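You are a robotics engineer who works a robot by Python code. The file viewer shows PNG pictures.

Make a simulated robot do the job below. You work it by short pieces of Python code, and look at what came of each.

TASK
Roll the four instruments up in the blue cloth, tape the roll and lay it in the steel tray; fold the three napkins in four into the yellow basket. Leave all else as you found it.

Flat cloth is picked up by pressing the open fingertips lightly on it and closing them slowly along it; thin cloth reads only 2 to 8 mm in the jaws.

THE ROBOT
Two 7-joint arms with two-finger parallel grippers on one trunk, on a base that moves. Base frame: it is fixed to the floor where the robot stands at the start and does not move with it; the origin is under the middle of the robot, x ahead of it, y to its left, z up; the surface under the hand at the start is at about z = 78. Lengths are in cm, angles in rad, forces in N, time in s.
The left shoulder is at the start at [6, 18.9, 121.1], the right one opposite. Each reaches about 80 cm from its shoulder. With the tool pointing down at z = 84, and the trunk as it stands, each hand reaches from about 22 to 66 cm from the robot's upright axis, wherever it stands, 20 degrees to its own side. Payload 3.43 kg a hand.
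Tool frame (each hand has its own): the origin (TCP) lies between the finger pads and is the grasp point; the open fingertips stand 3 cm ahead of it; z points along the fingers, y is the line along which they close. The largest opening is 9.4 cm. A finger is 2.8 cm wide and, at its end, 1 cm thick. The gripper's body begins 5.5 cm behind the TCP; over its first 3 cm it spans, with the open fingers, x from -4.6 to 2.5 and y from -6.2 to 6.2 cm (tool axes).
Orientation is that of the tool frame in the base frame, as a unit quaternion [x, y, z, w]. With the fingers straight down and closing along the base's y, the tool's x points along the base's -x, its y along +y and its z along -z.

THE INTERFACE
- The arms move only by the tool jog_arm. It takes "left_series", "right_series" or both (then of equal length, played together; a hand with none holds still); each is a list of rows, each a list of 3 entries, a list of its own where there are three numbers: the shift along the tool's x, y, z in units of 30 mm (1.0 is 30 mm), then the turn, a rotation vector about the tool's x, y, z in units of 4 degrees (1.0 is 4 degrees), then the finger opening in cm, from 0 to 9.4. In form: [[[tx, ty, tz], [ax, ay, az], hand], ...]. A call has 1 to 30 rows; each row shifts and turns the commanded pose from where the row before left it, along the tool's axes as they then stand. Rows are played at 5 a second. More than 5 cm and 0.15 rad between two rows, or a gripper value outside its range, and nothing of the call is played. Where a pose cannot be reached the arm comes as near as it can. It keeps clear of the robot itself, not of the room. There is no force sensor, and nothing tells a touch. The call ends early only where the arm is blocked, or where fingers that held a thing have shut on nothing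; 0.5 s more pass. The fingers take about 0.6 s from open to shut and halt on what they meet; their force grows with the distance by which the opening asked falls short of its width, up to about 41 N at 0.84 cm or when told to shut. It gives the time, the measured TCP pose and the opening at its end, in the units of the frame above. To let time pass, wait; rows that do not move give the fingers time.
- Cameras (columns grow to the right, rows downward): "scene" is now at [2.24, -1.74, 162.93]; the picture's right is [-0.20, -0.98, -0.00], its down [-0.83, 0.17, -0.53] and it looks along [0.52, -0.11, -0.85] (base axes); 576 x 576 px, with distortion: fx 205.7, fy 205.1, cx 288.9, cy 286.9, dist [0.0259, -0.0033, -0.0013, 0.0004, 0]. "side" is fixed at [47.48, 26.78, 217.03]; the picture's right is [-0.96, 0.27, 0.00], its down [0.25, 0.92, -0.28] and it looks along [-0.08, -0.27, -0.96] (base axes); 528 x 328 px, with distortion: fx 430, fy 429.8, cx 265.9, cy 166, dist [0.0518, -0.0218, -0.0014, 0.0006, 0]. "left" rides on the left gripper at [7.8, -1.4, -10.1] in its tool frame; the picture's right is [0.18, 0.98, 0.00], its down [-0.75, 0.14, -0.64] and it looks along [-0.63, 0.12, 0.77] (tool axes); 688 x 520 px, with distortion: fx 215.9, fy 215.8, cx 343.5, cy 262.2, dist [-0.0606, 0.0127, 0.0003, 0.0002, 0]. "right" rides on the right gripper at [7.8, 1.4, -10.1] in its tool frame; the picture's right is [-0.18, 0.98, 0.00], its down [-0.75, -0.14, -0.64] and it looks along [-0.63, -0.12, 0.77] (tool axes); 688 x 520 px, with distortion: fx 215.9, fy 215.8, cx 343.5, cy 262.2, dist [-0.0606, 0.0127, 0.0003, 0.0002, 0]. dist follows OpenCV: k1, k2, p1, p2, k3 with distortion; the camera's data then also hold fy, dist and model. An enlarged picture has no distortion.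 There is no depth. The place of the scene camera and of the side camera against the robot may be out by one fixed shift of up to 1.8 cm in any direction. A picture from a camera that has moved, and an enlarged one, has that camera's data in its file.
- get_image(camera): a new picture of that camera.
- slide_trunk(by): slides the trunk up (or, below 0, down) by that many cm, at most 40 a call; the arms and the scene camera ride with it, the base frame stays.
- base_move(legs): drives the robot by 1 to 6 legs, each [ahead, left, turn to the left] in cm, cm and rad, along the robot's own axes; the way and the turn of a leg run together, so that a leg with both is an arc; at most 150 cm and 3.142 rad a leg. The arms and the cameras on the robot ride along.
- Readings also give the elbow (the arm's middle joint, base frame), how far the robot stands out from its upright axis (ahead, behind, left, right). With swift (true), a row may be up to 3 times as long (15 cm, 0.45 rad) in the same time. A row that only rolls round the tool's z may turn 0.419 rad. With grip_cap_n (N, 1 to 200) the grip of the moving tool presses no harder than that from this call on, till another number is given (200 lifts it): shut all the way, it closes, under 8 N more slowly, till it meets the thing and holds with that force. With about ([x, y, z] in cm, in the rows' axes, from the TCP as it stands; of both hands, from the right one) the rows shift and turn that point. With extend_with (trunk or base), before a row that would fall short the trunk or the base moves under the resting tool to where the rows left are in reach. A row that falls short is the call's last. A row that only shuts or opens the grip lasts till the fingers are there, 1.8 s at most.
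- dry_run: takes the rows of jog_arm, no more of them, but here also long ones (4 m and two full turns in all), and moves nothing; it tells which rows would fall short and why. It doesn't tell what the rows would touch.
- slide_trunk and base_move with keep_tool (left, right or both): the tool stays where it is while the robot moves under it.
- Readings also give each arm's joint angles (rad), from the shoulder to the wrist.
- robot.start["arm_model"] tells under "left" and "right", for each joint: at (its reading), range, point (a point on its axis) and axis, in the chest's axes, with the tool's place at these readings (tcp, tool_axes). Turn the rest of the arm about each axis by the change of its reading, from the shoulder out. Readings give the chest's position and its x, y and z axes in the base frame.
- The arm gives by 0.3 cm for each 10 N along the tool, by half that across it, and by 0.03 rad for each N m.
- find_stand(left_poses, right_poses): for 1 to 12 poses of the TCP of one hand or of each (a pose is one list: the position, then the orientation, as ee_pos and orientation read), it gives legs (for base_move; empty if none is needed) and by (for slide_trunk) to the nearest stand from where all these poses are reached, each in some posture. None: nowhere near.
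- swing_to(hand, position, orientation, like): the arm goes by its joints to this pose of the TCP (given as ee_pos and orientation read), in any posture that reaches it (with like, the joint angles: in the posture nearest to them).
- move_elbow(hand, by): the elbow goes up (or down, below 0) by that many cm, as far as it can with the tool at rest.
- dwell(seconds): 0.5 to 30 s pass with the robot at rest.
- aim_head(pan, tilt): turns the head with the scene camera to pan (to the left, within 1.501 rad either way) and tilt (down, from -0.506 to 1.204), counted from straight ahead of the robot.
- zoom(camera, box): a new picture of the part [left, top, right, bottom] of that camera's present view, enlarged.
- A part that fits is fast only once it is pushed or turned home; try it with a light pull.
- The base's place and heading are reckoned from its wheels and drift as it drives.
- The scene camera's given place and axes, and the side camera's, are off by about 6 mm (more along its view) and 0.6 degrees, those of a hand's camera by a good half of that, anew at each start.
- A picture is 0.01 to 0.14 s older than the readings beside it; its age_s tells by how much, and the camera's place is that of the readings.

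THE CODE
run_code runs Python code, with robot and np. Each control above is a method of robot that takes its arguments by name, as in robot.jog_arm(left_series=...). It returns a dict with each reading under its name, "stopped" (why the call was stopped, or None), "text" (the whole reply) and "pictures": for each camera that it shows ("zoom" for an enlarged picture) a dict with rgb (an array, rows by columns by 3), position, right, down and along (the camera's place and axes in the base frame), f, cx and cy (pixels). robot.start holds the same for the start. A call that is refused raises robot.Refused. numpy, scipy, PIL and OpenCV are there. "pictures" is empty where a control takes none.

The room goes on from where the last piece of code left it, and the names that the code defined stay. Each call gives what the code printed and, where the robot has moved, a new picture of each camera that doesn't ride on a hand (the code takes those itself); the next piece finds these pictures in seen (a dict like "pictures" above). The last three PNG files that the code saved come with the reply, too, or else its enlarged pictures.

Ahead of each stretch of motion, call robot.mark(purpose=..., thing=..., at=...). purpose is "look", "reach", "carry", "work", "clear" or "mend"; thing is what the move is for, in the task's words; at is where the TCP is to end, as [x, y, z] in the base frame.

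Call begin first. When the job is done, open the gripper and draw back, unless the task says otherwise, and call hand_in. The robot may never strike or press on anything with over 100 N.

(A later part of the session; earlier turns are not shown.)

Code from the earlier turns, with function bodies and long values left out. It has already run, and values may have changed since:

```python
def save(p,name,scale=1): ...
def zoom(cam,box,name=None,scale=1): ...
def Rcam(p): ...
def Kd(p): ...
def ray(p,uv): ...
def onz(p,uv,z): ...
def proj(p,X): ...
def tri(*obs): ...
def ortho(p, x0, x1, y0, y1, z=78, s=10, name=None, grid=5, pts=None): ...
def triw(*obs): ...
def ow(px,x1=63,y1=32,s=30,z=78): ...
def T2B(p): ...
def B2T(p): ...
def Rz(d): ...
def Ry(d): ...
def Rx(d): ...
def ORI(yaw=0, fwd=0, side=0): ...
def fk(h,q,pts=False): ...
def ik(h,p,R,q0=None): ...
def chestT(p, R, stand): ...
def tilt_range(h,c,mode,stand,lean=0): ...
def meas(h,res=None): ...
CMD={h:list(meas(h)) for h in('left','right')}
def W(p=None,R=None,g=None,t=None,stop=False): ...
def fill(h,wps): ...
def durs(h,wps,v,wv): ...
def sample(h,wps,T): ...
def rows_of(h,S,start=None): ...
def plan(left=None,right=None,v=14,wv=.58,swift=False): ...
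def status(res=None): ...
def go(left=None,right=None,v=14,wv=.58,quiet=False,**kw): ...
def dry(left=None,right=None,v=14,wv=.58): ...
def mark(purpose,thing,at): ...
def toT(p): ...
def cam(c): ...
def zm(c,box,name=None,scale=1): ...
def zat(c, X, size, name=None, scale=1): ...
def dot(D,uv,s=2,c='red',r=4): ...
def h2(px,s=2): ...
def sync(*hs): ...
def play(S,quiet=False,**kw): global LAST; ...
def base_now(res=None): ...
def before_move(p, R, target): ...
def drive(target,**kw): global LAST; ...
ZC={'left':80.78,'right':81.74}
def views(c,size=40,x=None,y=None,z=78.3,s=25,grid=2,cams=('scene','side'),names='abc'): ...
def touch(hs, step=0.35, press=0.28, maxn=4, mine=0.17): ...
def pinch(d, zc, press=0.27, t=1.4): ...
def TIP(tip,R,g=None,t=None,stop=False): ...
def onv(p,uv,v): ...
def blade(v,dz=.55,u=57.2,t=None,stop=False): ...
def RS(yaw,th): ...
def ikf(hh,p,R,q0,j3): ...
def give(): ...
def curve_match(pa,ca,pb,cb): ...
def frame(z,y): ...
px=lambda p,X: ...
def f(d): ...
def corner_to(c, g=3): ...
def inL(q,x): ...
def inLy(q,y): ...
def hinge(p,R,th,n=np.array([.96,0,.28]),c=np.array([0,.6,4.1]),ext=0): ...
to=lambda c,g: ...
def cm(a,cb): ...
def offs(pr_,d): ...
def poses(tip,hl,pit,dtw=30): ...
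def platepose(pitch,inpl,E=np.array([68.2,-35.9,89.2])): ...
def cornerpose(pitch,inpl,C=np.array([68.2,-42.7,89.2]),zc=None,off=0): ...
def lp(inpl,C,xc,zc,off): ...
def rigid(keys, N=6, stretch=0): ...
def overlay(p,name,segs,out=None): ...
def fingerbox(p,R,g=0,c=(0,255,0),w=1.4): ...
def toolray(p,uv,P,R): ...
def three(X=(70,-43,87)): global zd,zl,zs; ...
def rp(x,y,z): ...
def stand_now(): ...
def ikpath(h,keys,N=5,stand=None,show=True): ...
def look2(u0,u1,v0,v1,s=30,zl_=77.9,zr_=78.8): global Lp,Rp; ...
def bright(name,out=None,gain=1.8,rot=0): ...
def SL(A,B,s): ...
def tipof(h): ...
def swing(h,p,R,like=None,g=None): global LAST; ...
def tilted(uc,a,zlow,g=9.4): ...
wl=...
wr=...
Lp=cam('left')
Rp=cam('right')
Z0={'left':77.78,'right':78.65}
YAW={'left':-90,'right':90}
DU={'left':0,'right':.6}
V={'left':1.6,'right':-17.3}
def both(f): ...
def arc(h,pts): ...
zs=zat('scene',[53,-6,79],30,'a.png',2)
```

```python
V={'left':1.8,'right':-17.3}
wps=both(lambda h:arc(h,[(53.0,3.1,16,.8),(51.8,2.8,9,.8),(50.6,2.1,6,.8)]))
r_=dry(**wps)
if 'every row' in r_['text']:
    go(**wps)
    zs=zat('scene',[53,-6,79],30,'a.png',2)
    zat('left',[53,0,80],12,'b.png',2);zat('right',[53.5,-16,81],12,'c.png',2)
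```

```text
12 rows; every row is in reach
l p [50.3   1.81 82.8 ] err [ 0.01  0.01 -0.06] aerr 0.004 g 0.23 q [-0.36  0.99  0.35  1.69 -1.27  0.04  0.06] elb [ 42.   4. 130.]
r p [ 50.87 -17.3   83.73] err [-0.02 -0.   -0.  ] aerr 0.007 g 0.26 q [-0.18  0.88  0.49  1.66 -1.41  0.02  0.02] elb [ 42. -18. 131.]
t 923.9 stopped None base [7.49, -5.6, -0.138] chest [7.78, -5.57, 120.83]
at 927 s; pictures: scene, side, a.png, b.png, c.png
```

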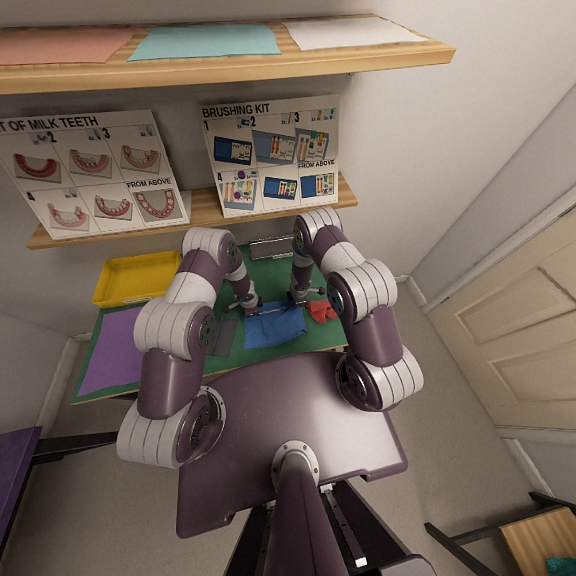

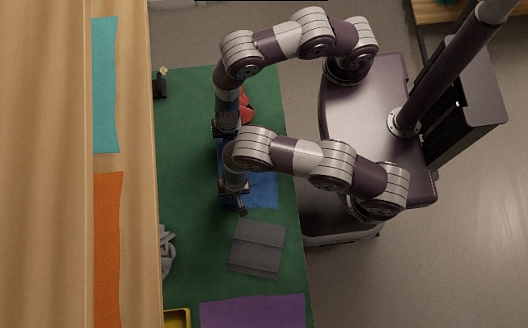

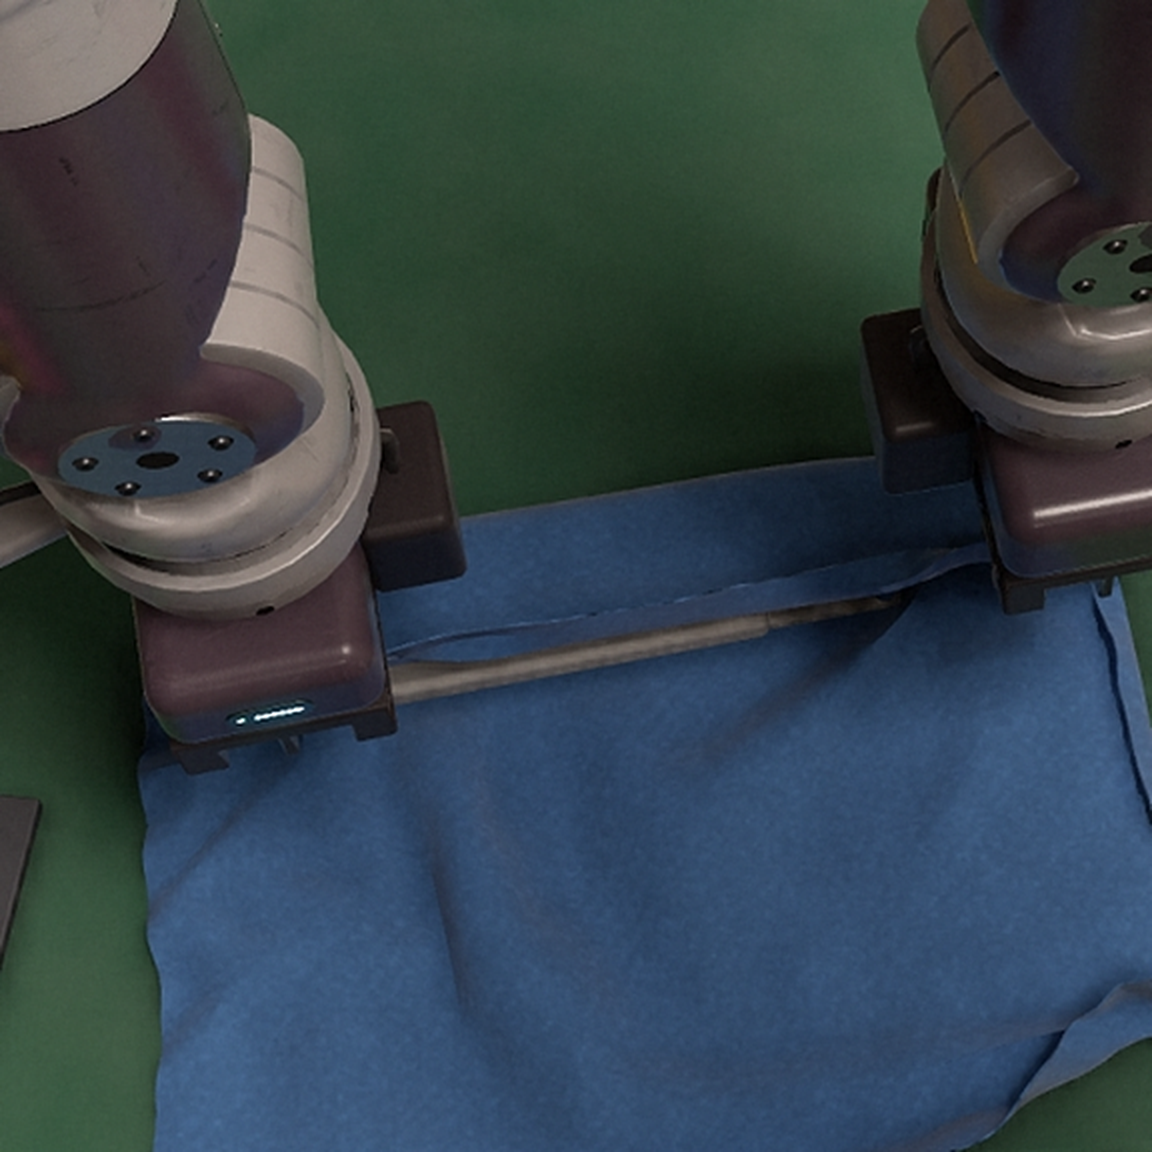

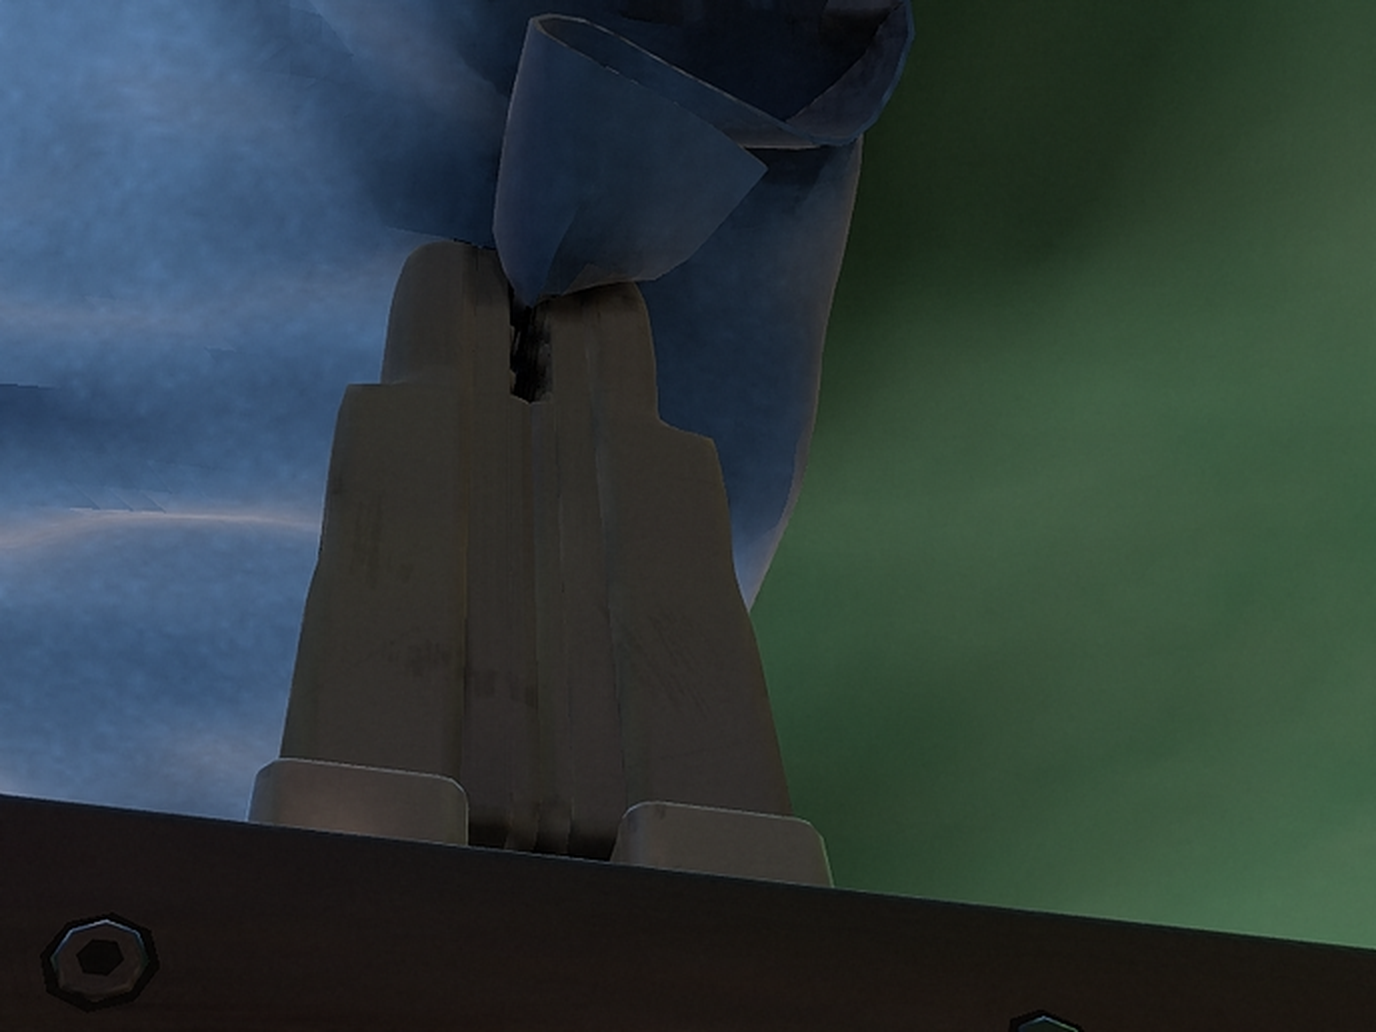

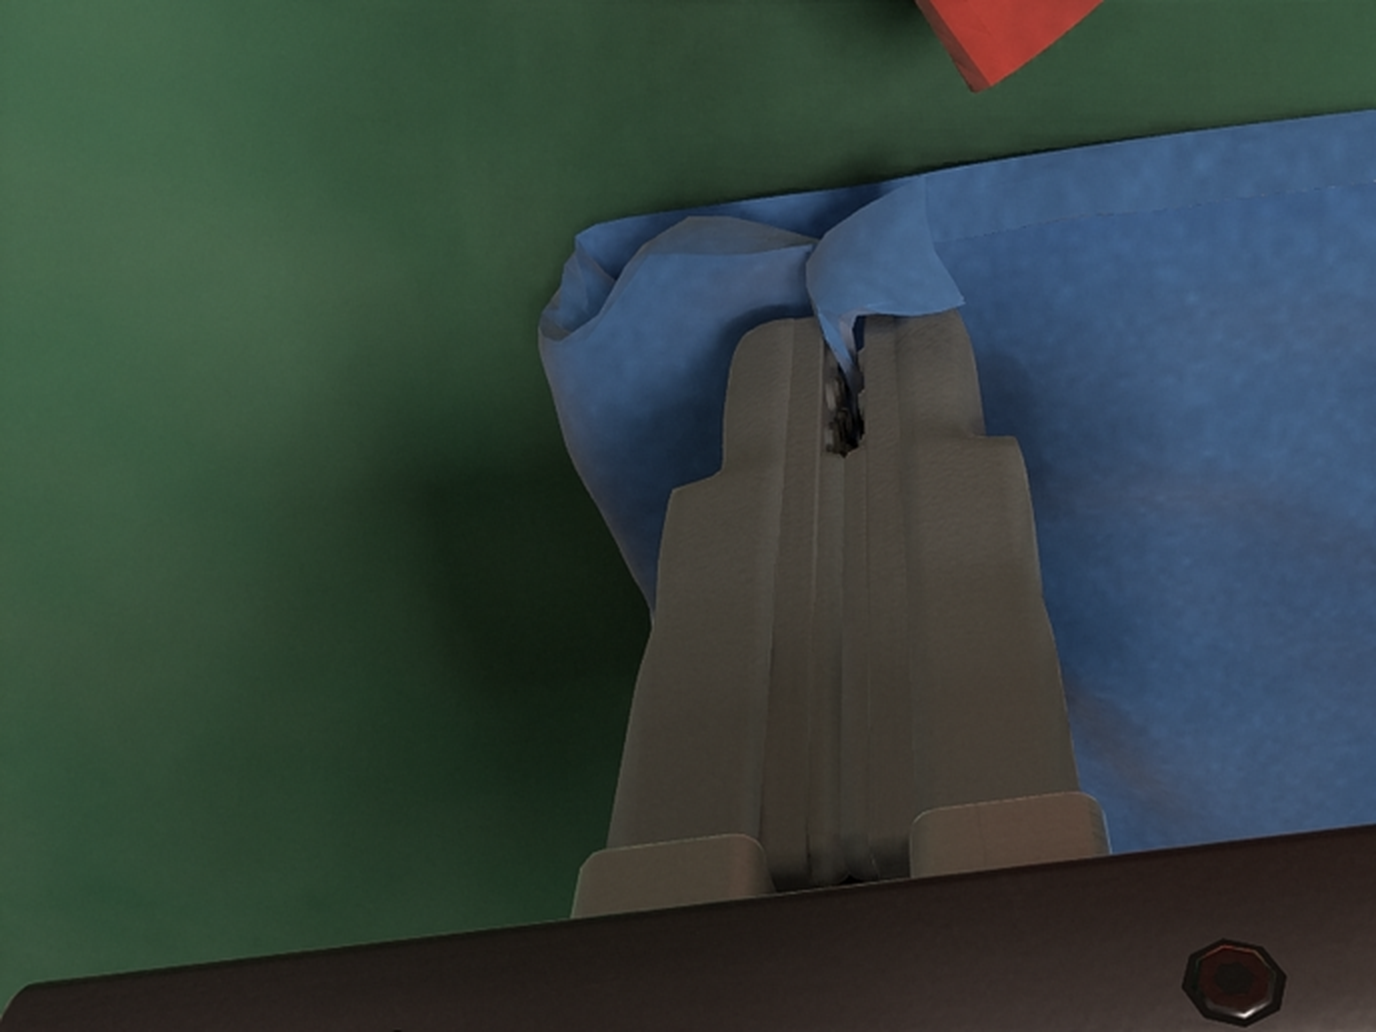

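```python
mark('clear','blue cloth',[48.5,1.8,84])
wps=both(lambda h:arc(h,[(50.2,1.35,3,.6)]))
for h in wps:
    wps[h][-1]['stop']=True
    wps[h]+=[W(g=1.7,t=.4)]+arc(h,[(48.6,1.5,0,.6),(47,3.5,0,.6)])
wps['left']+=[W([38.5,3.2,84.5],ORI(-90,-3),2.9,t=1.0),W([36.6,3.4,82.8],ORI(-90,-3),t=.6)]
wps['right']+=[W([39.5,-15,86],ORI(90,-3),2.9,t=1.0),W([37.8,-14.8,84.8],ORI(90,-3),t=.6)]
r_=dry(**wps)
if 'every row' in r_['text']:
    go(**wps)
    Lp=cam('left');ortho(Lp,30,58,-12,10,z=77.9,s=34,name='a.png',grid=1)
    Rp=cam('right');ortho(Rp,30,58,-24,-2,z=78.8,s=34,name='b.png',grid=1)
    zat('right',[38,-16,80],10,'c.png',2)
```

```text
19 rows; every row is in reach
l p [36.58  3.47 82.73] err [-0.02  0.07 -0.07] aerr 0.003 g 2.87 q [-0.44  0.46  1.17  1.53  0.7   0.04 -1.83] elb [ 35.   5. 130.]
r p [ 37.73 -14.73  84.77] err [-0.07  0.07 -0.03] aerr 0.007 g 2.94 q [-0.34  1.13 -0.08  2.36 -0.06 -0.22 -1.16] elb [ 42. -13. 132.]
t 932.7 stopped None base [7.49, -5.59, -0.138] chest [7.7, -5.55, 120.51]
at 933 s; pictures: scene, side, a.png, b.png, c.png
```

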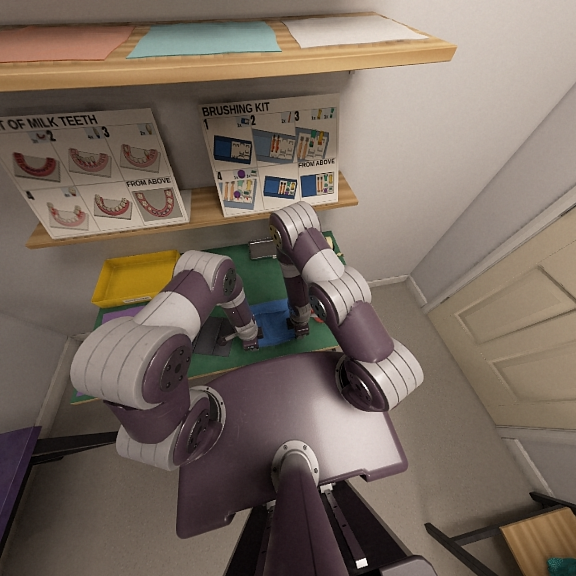

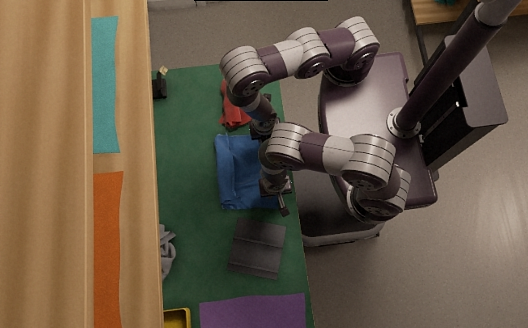

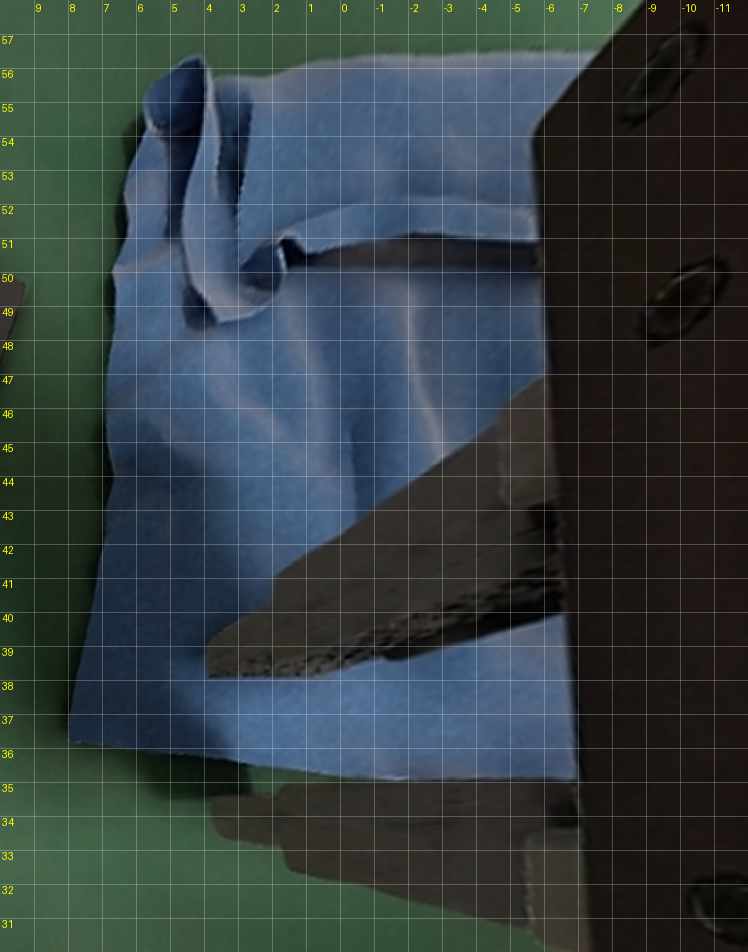

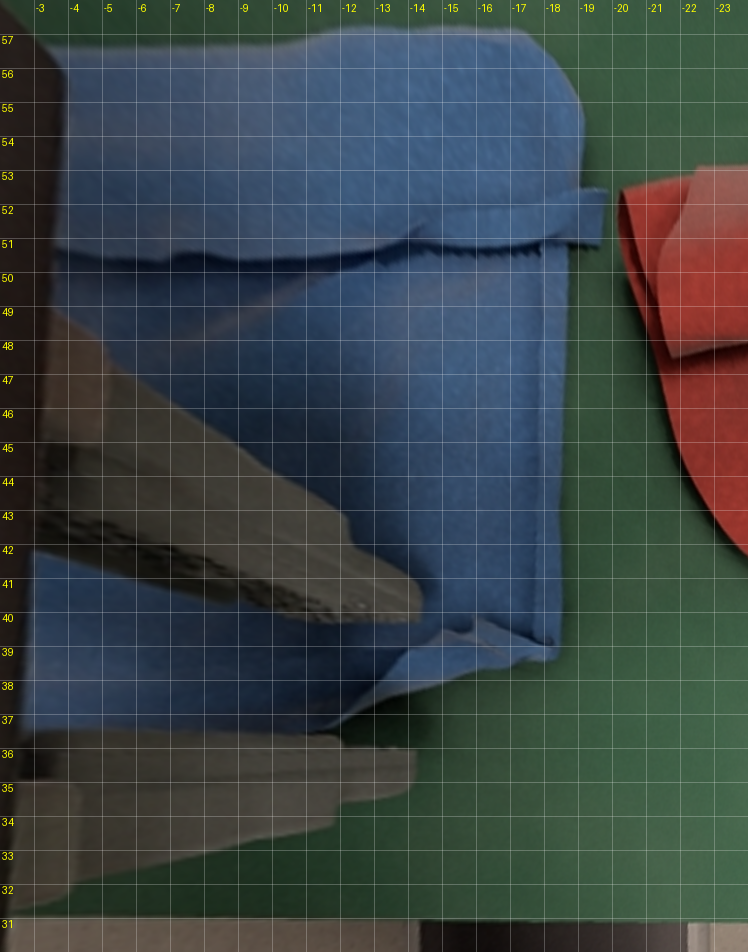

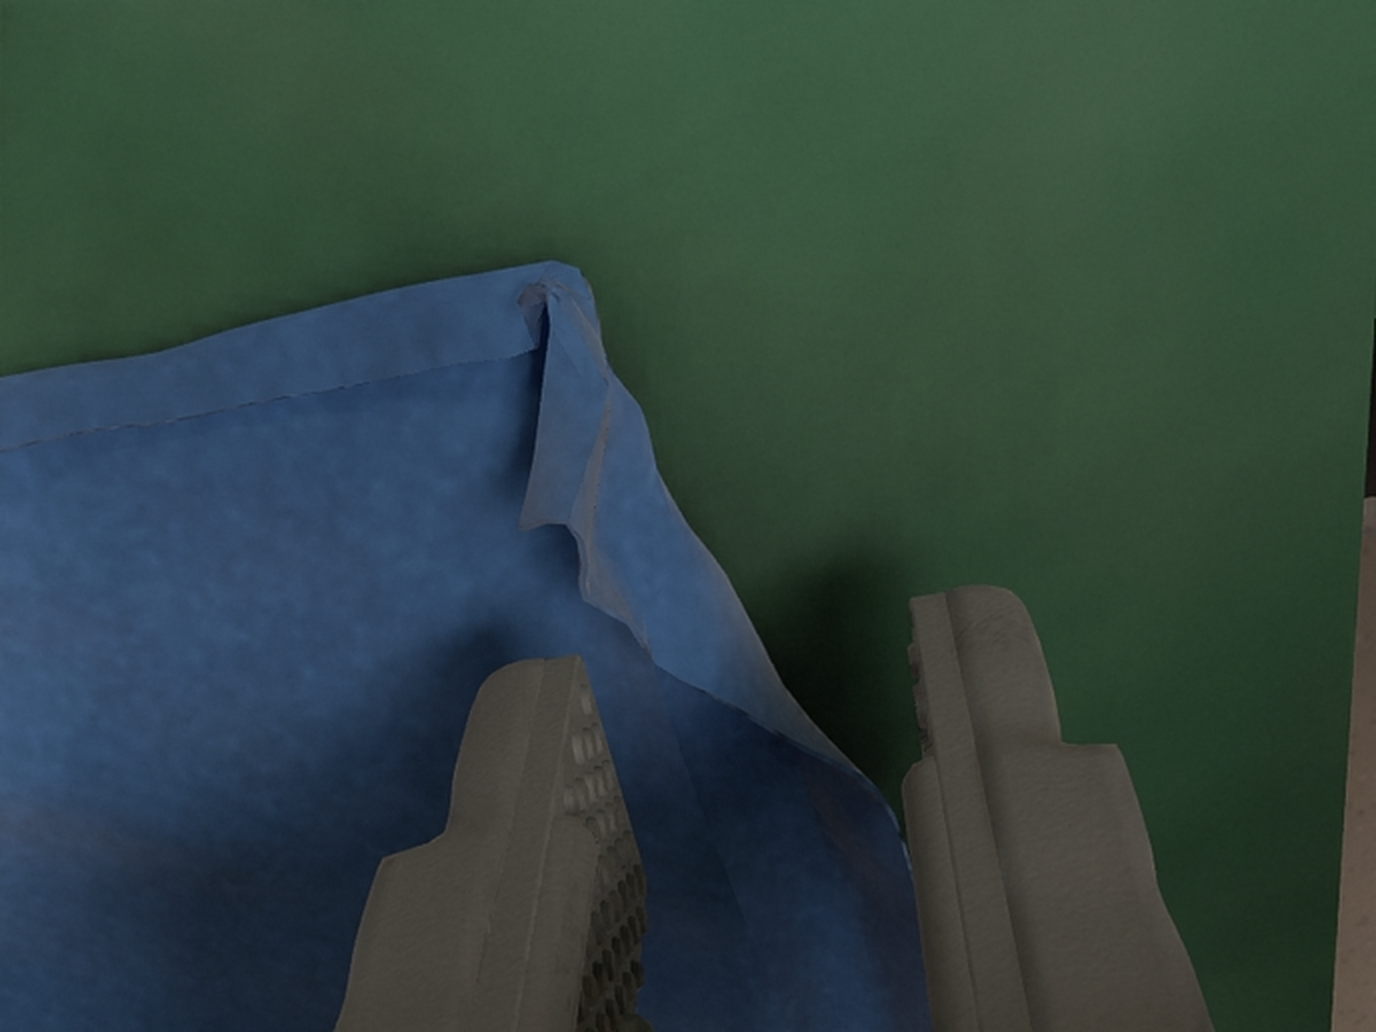

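```python
mark('reach','blue cloth',[36.7,3.6,80.6])
go(left=[W([36.7,3.7,ZC['left']-.25],ORI(-90,0),t=.8),W(t=.2)],right=[W([37.6,-13.6,ZC['right']-.3],ORI(84,0),t=.8),W(t=.2)],quiet=True)
zc=touch(['left','right'])
pinch({'left':[1.2,0],'right':[.7,-.07]},zc)
zat('left',tipof('left'),10,'a.png',1);zat('right',tipof('right'),10,'b.png',1)
```

```text
touch {'left': 80.87, 'right': 81.47} {'left': 0.34, 'right': 0.38}
l p [37.76  3.81 80.93] err [-0.14  0.11  0.33] aerr 0.002 g 0.2 q [-0.43  0.5   1.24  1.41  0.69 -0.   -1.83] elb [ 35.   5. 129.]
r p [ 38.2  -13.51  81.49] err [-0.1   0.16  0.29] aerr 0.002 g 0.23 q [-0.38  1.23 -0.05  2.27 -0.01 -0.31 -1.07] elb [ 43. -12. 129.]
t 938.6 stopped None base [7.49, -5.59, -0.138] chest [7.46, -5.42, 120.54]
at 939 s; pictures: scene, side, a.png, b.png
```

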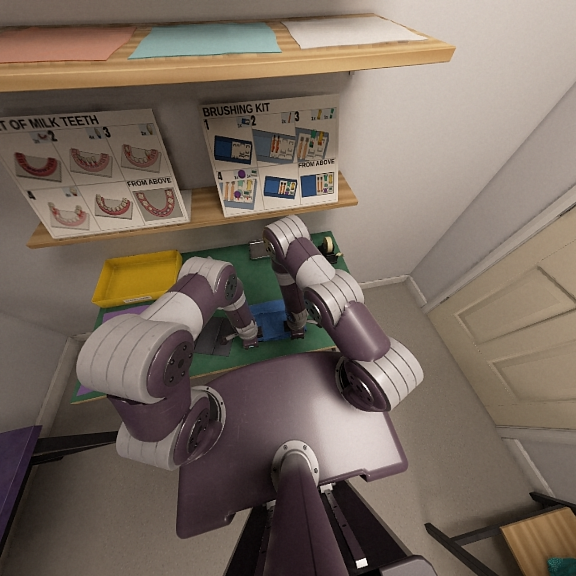

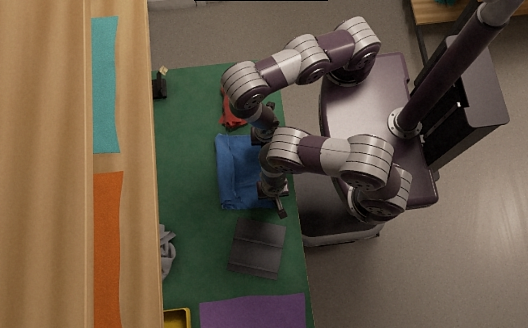

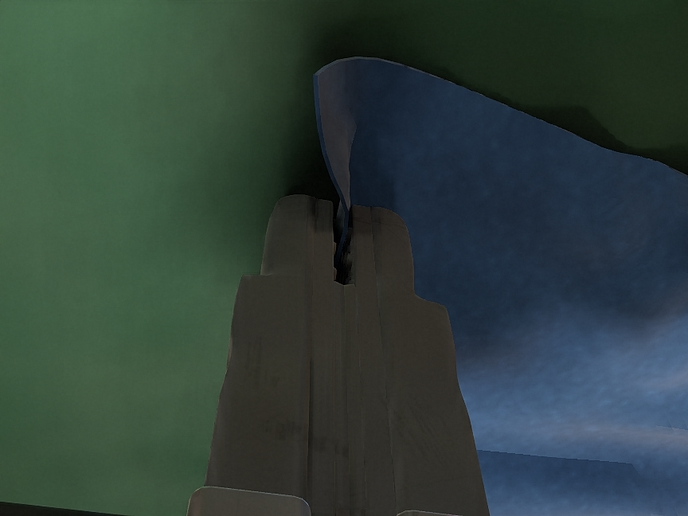

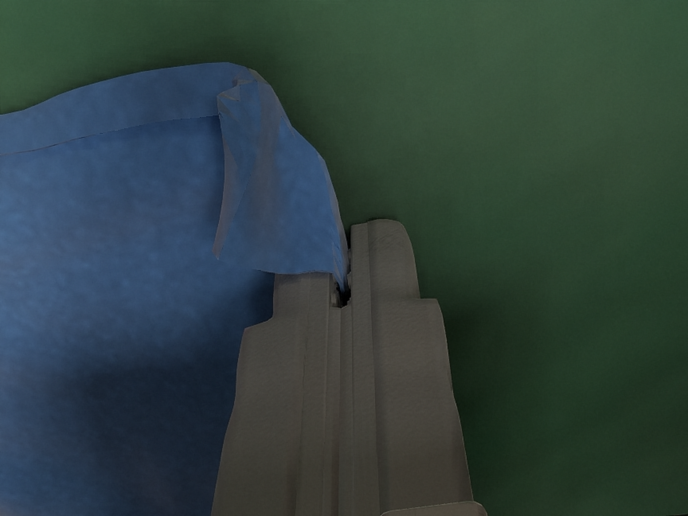

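```python
V={'left':3.5,'right':-14.0}
wps=both(lambda h:arc(h,[(38.8,4.0,0,.8),(42.3,8.6,0,.6),(48.5,11.0,0,.6),(55,9.5,0,.6),(59.3,5.2,2,.6),(61.5,2.0,3,.6),(65,1.3,5,1.4)]))
mark('work','blue cloth',[65,3.5,82])
r_=dry(**wps)
if 'every row' in r_['text']:
    go(**wps)
    zs=zat('scene',[57,-6,79],32);ortho(zs,46,70,-23,11,z=79.3,s=32,name='a.png',grid=2)
    zat('left',[57,2,79.5],16,'b.png',2);zat('right',[57,-15,80],16,'c.png',2)
```

```text
26 rows; every row is in reach
l p [64.78  3.42 81.96] err [ 0.04 -0.08 -0.11] aerr 0.004 g 0.2 q [-0.22  1.14  0.63  0.65 -0.04  0.63 -1.32] elb [ 43.   8. 121.]
r p [ 65.31 -14.05  82.86] err [-0.03 -0.05 -0.08] aerr 0.008 g 0.2 q [-0.19  1.5  -0.27  1.32 -0.04  0.52 -1.34] elb [ 46. -17. 124.]
t 946.2 stopped None base [7.49, -5.6, -0.138] chest [7.85, -5.56, 120.53]
at 946 s; pictures: scene, side, a.png, b.png, c.png
```

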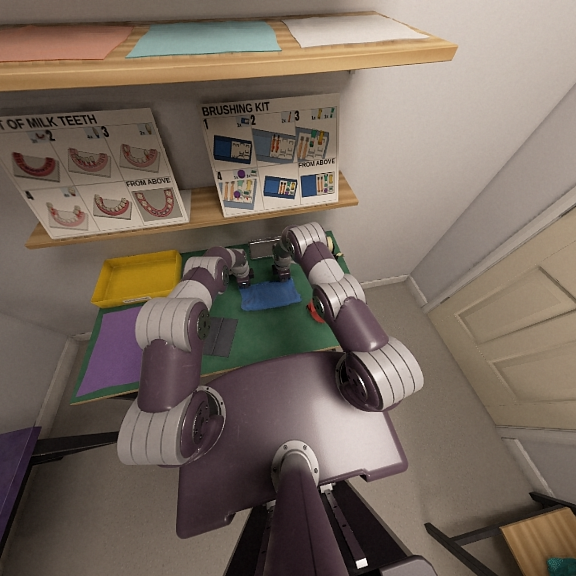

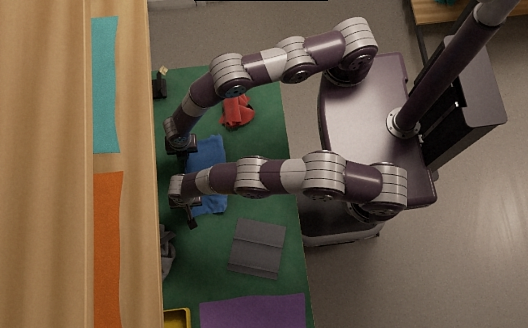

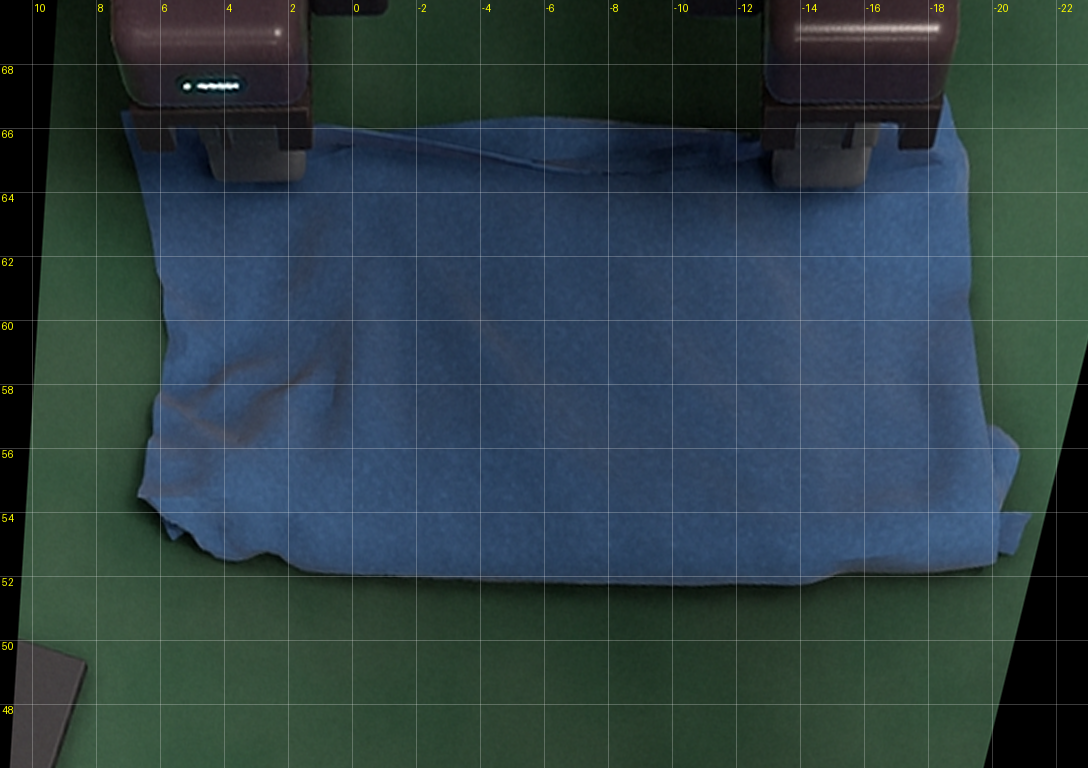

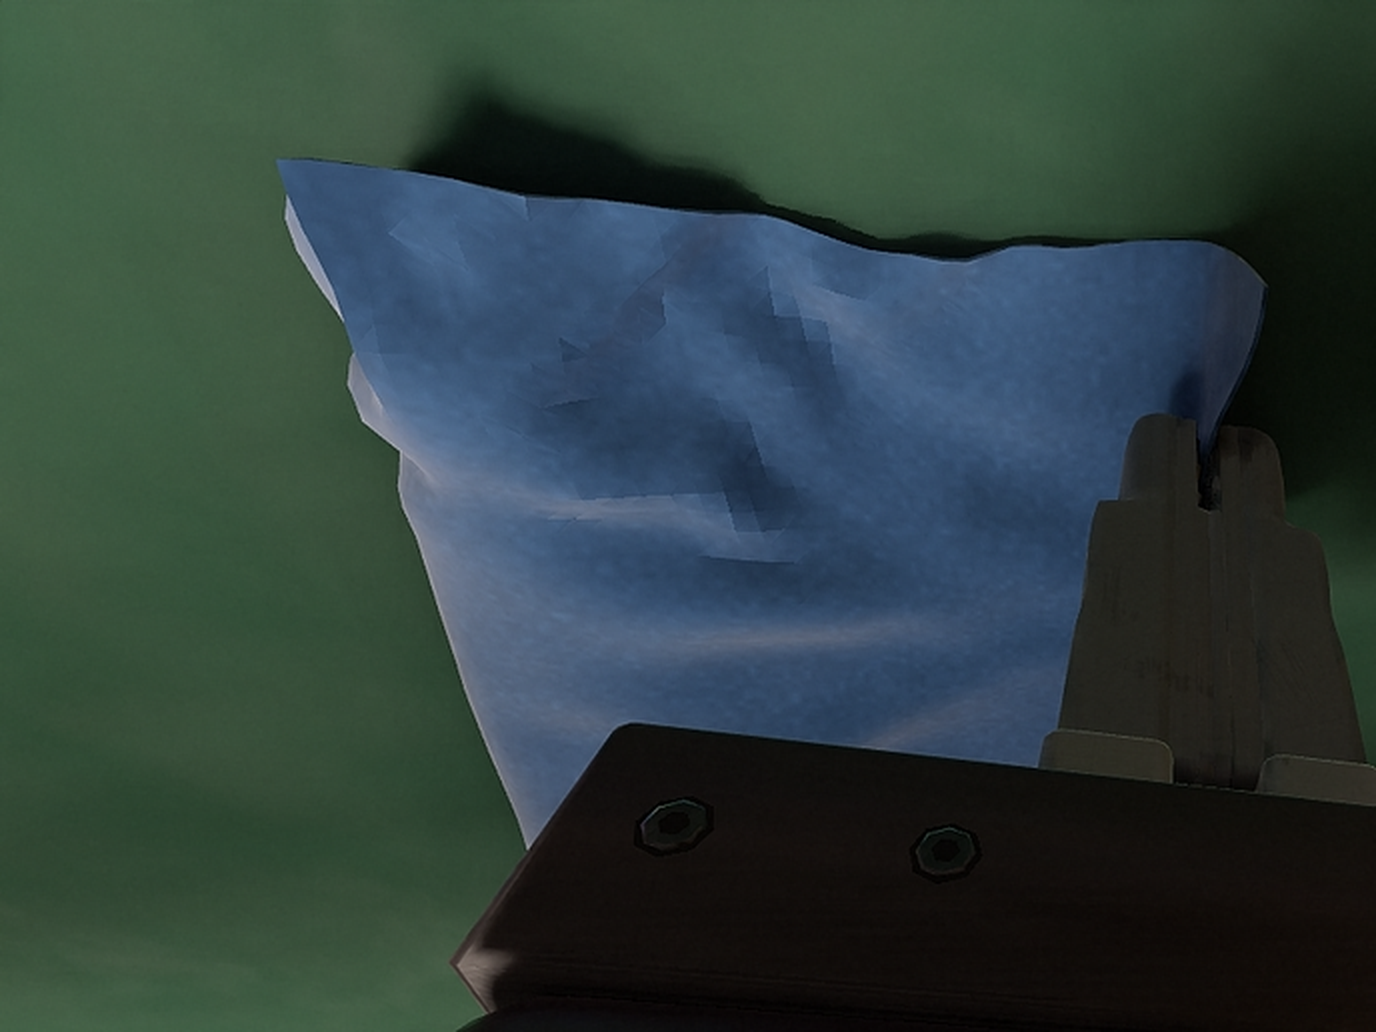

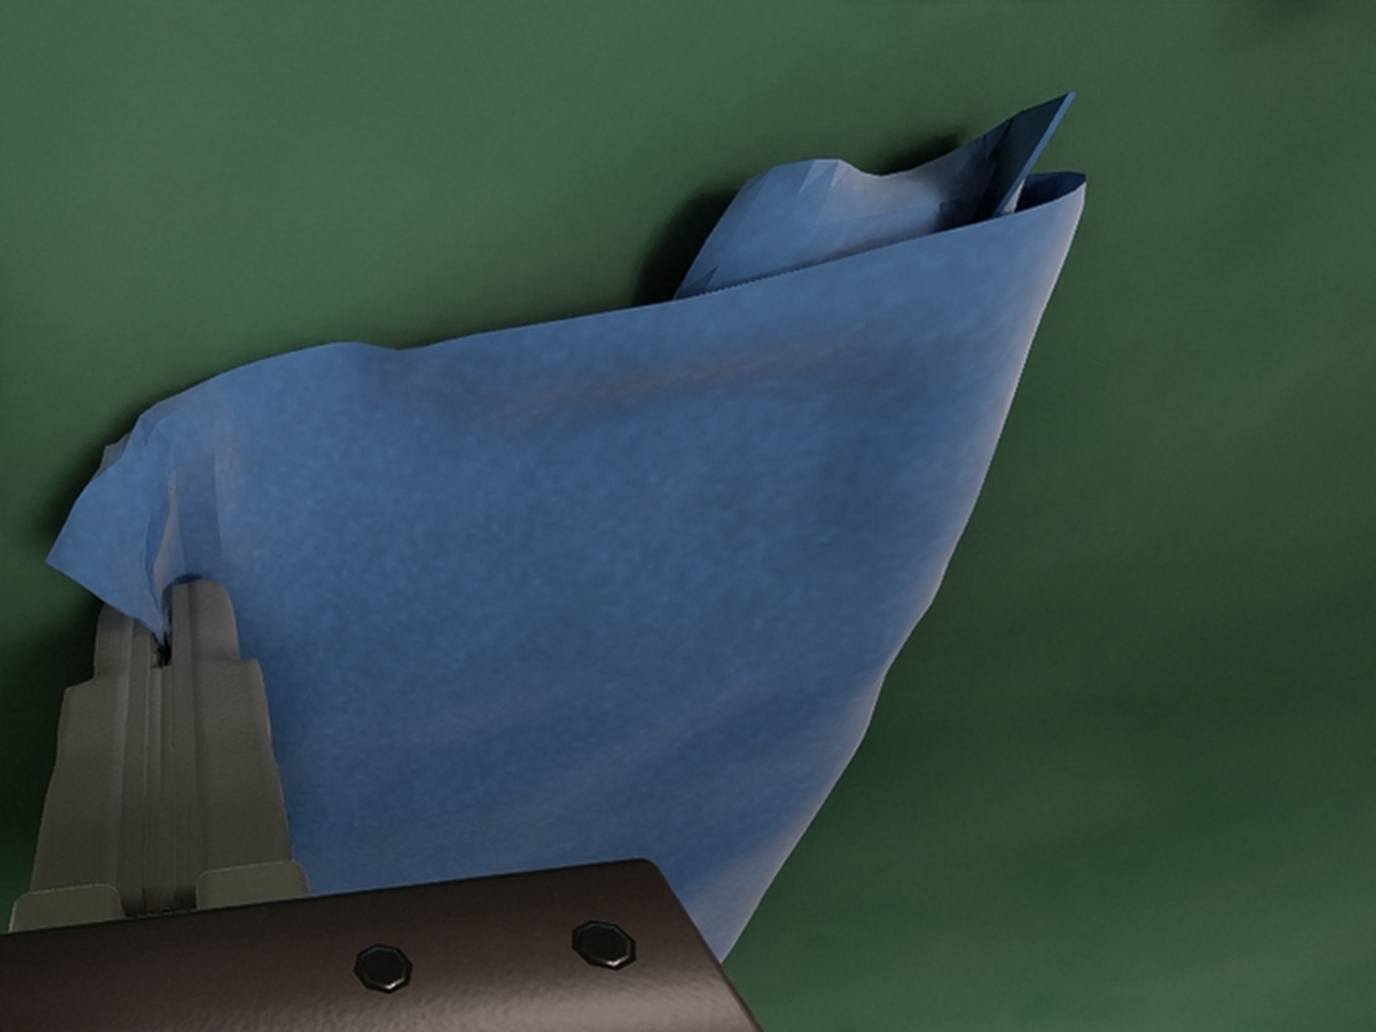

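```python
import time
status()
print(CMD)
pS=cam('scene'); pL=cam('left'); pR=cam('right')
ortho(pS,35,80,-35,20,z=78.5,s=16,name='s.png',grid=5)
from PIL import Image
Image.fromarray(pL['rgb']).save('l.png'); Image.fromarray(pR['rgb']).save('r.png')
```

```text
l p [64.78  3.42 81.96] err [ 0.04 -0.08 -0.11] aerr 0.004 g 0.2 q [-0.22  1.14  0.63  0.65 -0.04  0.63 -1.32] elb [ 43.   8. 121.]
r p [ 65.31 -14.05  82.86] err [-0.03 -0.05 -0.08] aerr 0.008 g 0.2 q [-0.19  1.5  -0.27  1.32 -0.04  0.52 -1.34] elb [ 46. -17. 124.]
t 946.2 stopped None base [7.49, -5.6, -0.138] chest [7.85, -5.56, 120.53]
{'left': [array([64.73853277,  3.5       , 82.06858409]), array([[-2.21199658e-16,  9.96194698e-01,  8.71557427e-02],
       [ 1.00000000e+00,  2.22044605e-16,  6.80404938e-34],
       [-1.93524625e-17,  8.71557427e-02, -9.96194698e-01]]), 0.0], 'right': [array([ 65.33853277, -14.        ,  82.93858409]), array([[-2.21199658e-16, -9.96194698e-01,  8.71557427e-02],
       [-1.00000000e+00,  2.22044605e-16, -6.80404938e-34],
       [-1.93524625e-17, -8.71557427e-02, -9.96194698e-01]]), 0.0]}
at 946 s; pictures: s.png, l.png, r.png
```

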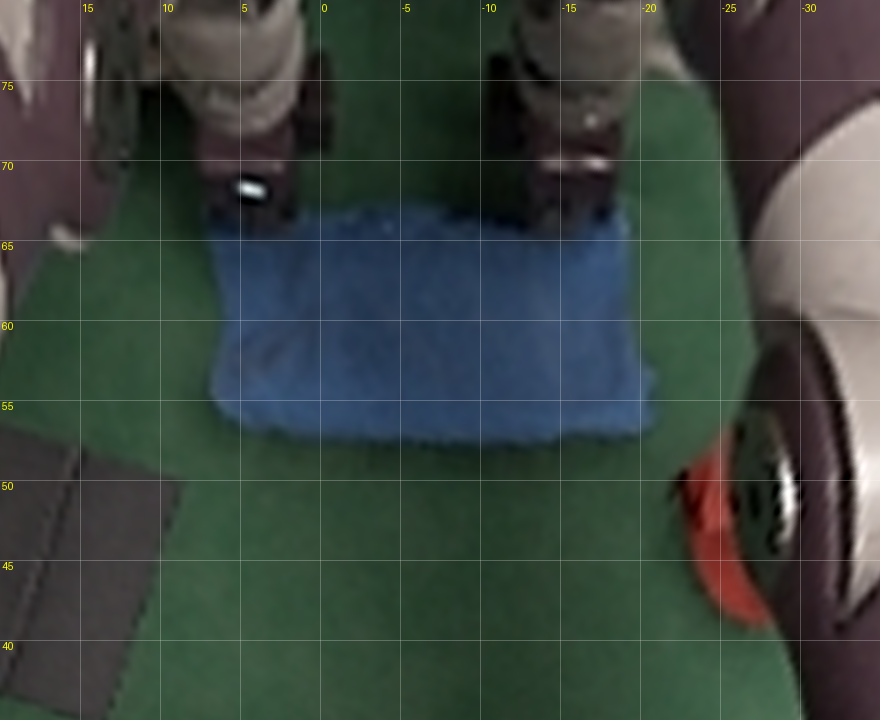

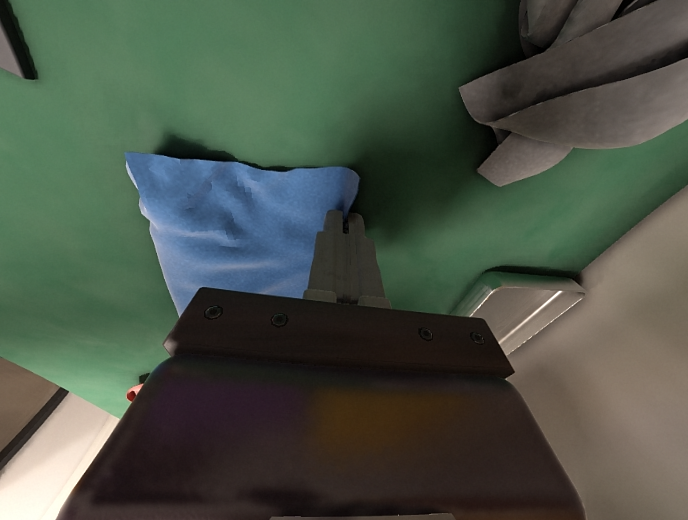

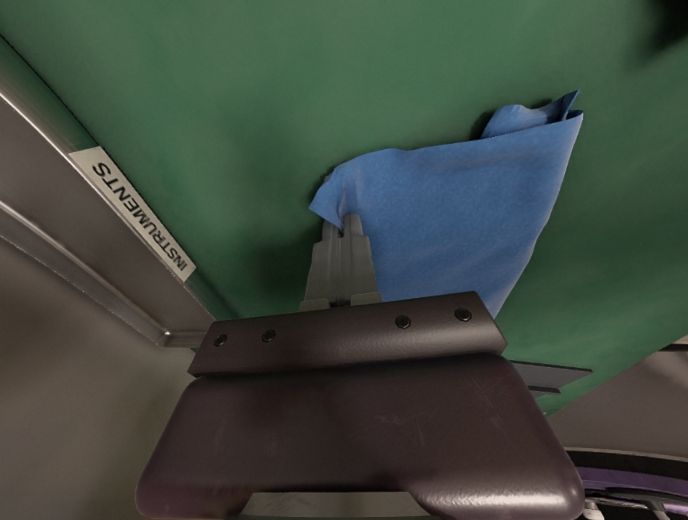

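```python
import linecache
keys=sorted([k for k in linecache.cache if k.startswith('code')],key=lambda k:int(k[4:]))
import inspect
V={'left':3.5,'right':-14.0}
mark('work','blue cloth',[67,3.5,81.5])
wps=both(lambda h:arc(h,[(67.0,0.8,7,1.0)]))
for h in wps:
    wps[h][-1]['stop']=True
    wps[h]+=[W(g=1.7,t=.4)]+arc(h,[(68.5,0.9,8,.6),(68.3,3.6,8,.6)])
wps['left']+=[W([61,4.0,87],ORI(-90,2),5.0,t=.8),W([56.3,4.4,86],ORI(-90,0),7.0,t=.8)]
wps['right']+=[W([62,-16,88],ORI(90,2),5.0,t=.8),W([56.8,-18,87],ORI(90,0),7.0,t=.8)]
r_=dry(**wps)
if 'every row' in r_['text']:
    go(**wps)
    Lp=cam('left');ortho(Lp,46,72,-10,12,z=78.6,s=34,name='a.png',grid=1)
    Rp=cam('right');ortho(Rp,46,72,-25,-3,z=79.5,s=34,name='b.png',grid=1)
    zs=zat('scene',[57,-6,79],34);ortho(zs,46,72,-24,11,z=79.3,s=28,name='c.png',grid=2)
```

```text
21 rows; every row is in reach
l p [56.33  4.34 85.9 ] err [ 0.03 -0.06 -0.1 ] aerr 0.008 g 7.0 q [-0.24  0.74  0.87  1.01 -0.01  0.52 -1.33] elb [ 40.   8. 128.]
r p [ 56.74 -18.02  86.97] err [-0.06 -0.02 -0.03] aerr 0.007 g 6.96 q [-0.12  1.18 -0.15  1.77  0.    0.34 -1.44] elb [ 44. -20. 132.]
t 951.1 stopped None base [7.49, -5.59, -0.138] chest [7.78, -5.56, 120.5]
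at 953 s; pictures: scene, side, a.png, b.png, c.png
```

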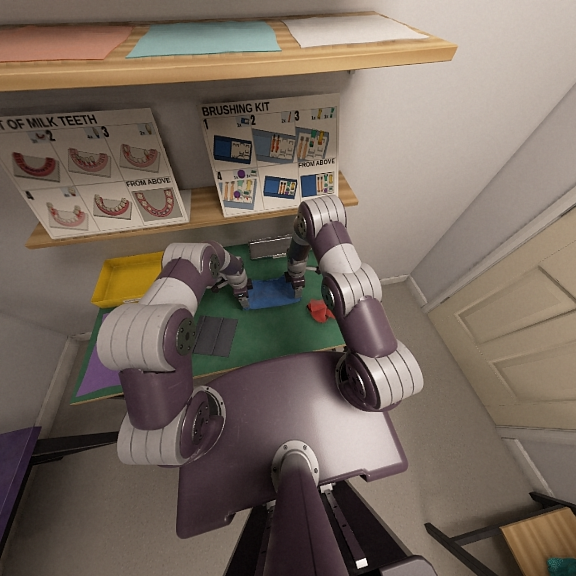

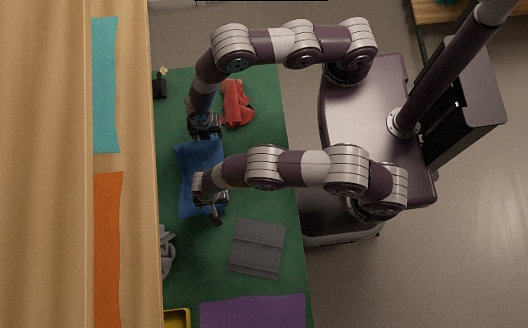

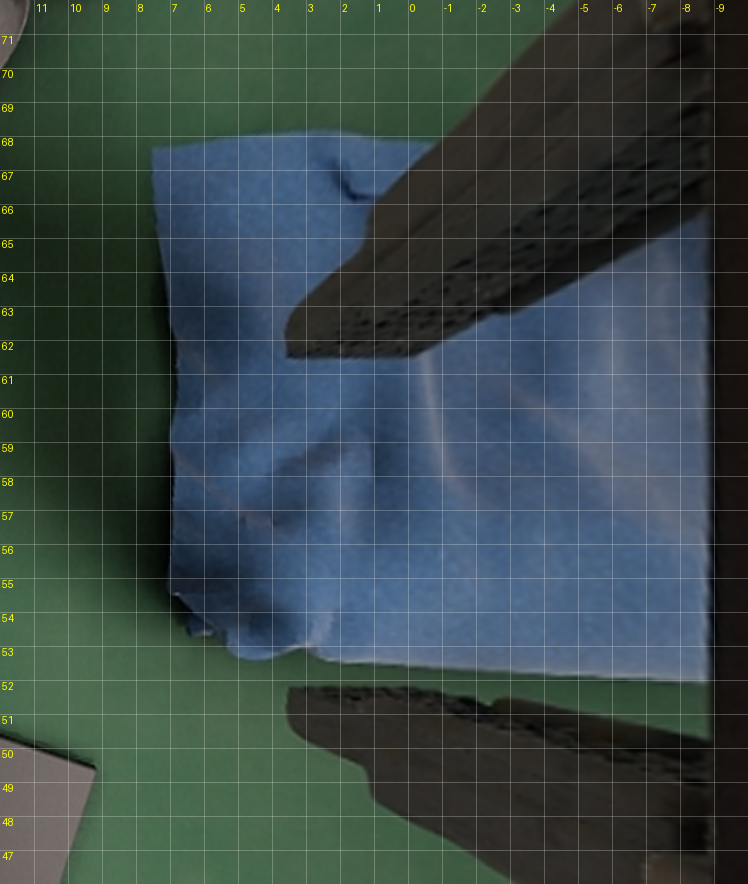

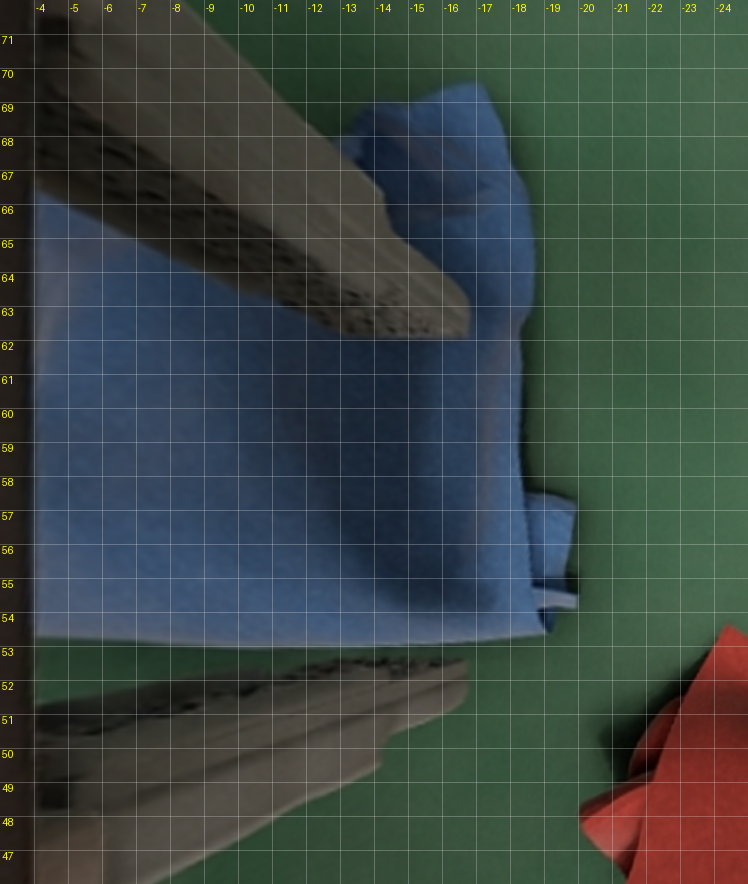

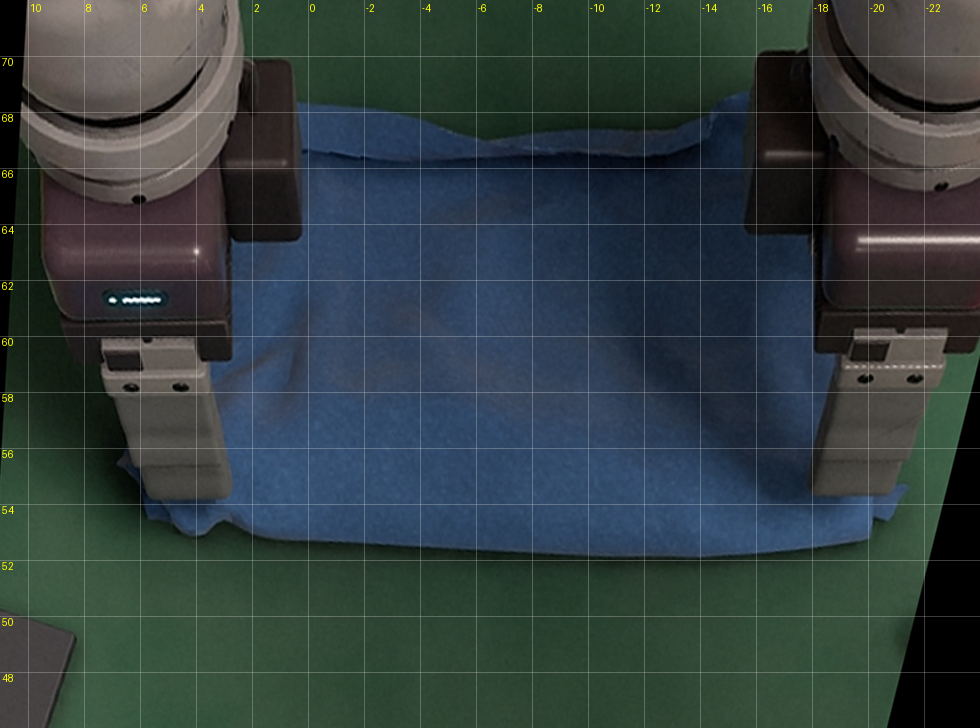

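```python
zat('left',[55.5,4,79],11,'a.png',2);bright('a.png',gain=1.4)
zat('right',[55.5,-17.5,80],11,'b.png',2);bright('b.png',gain=1.4)
```

```text
at 954 s; pictures: a.png, b.png
```

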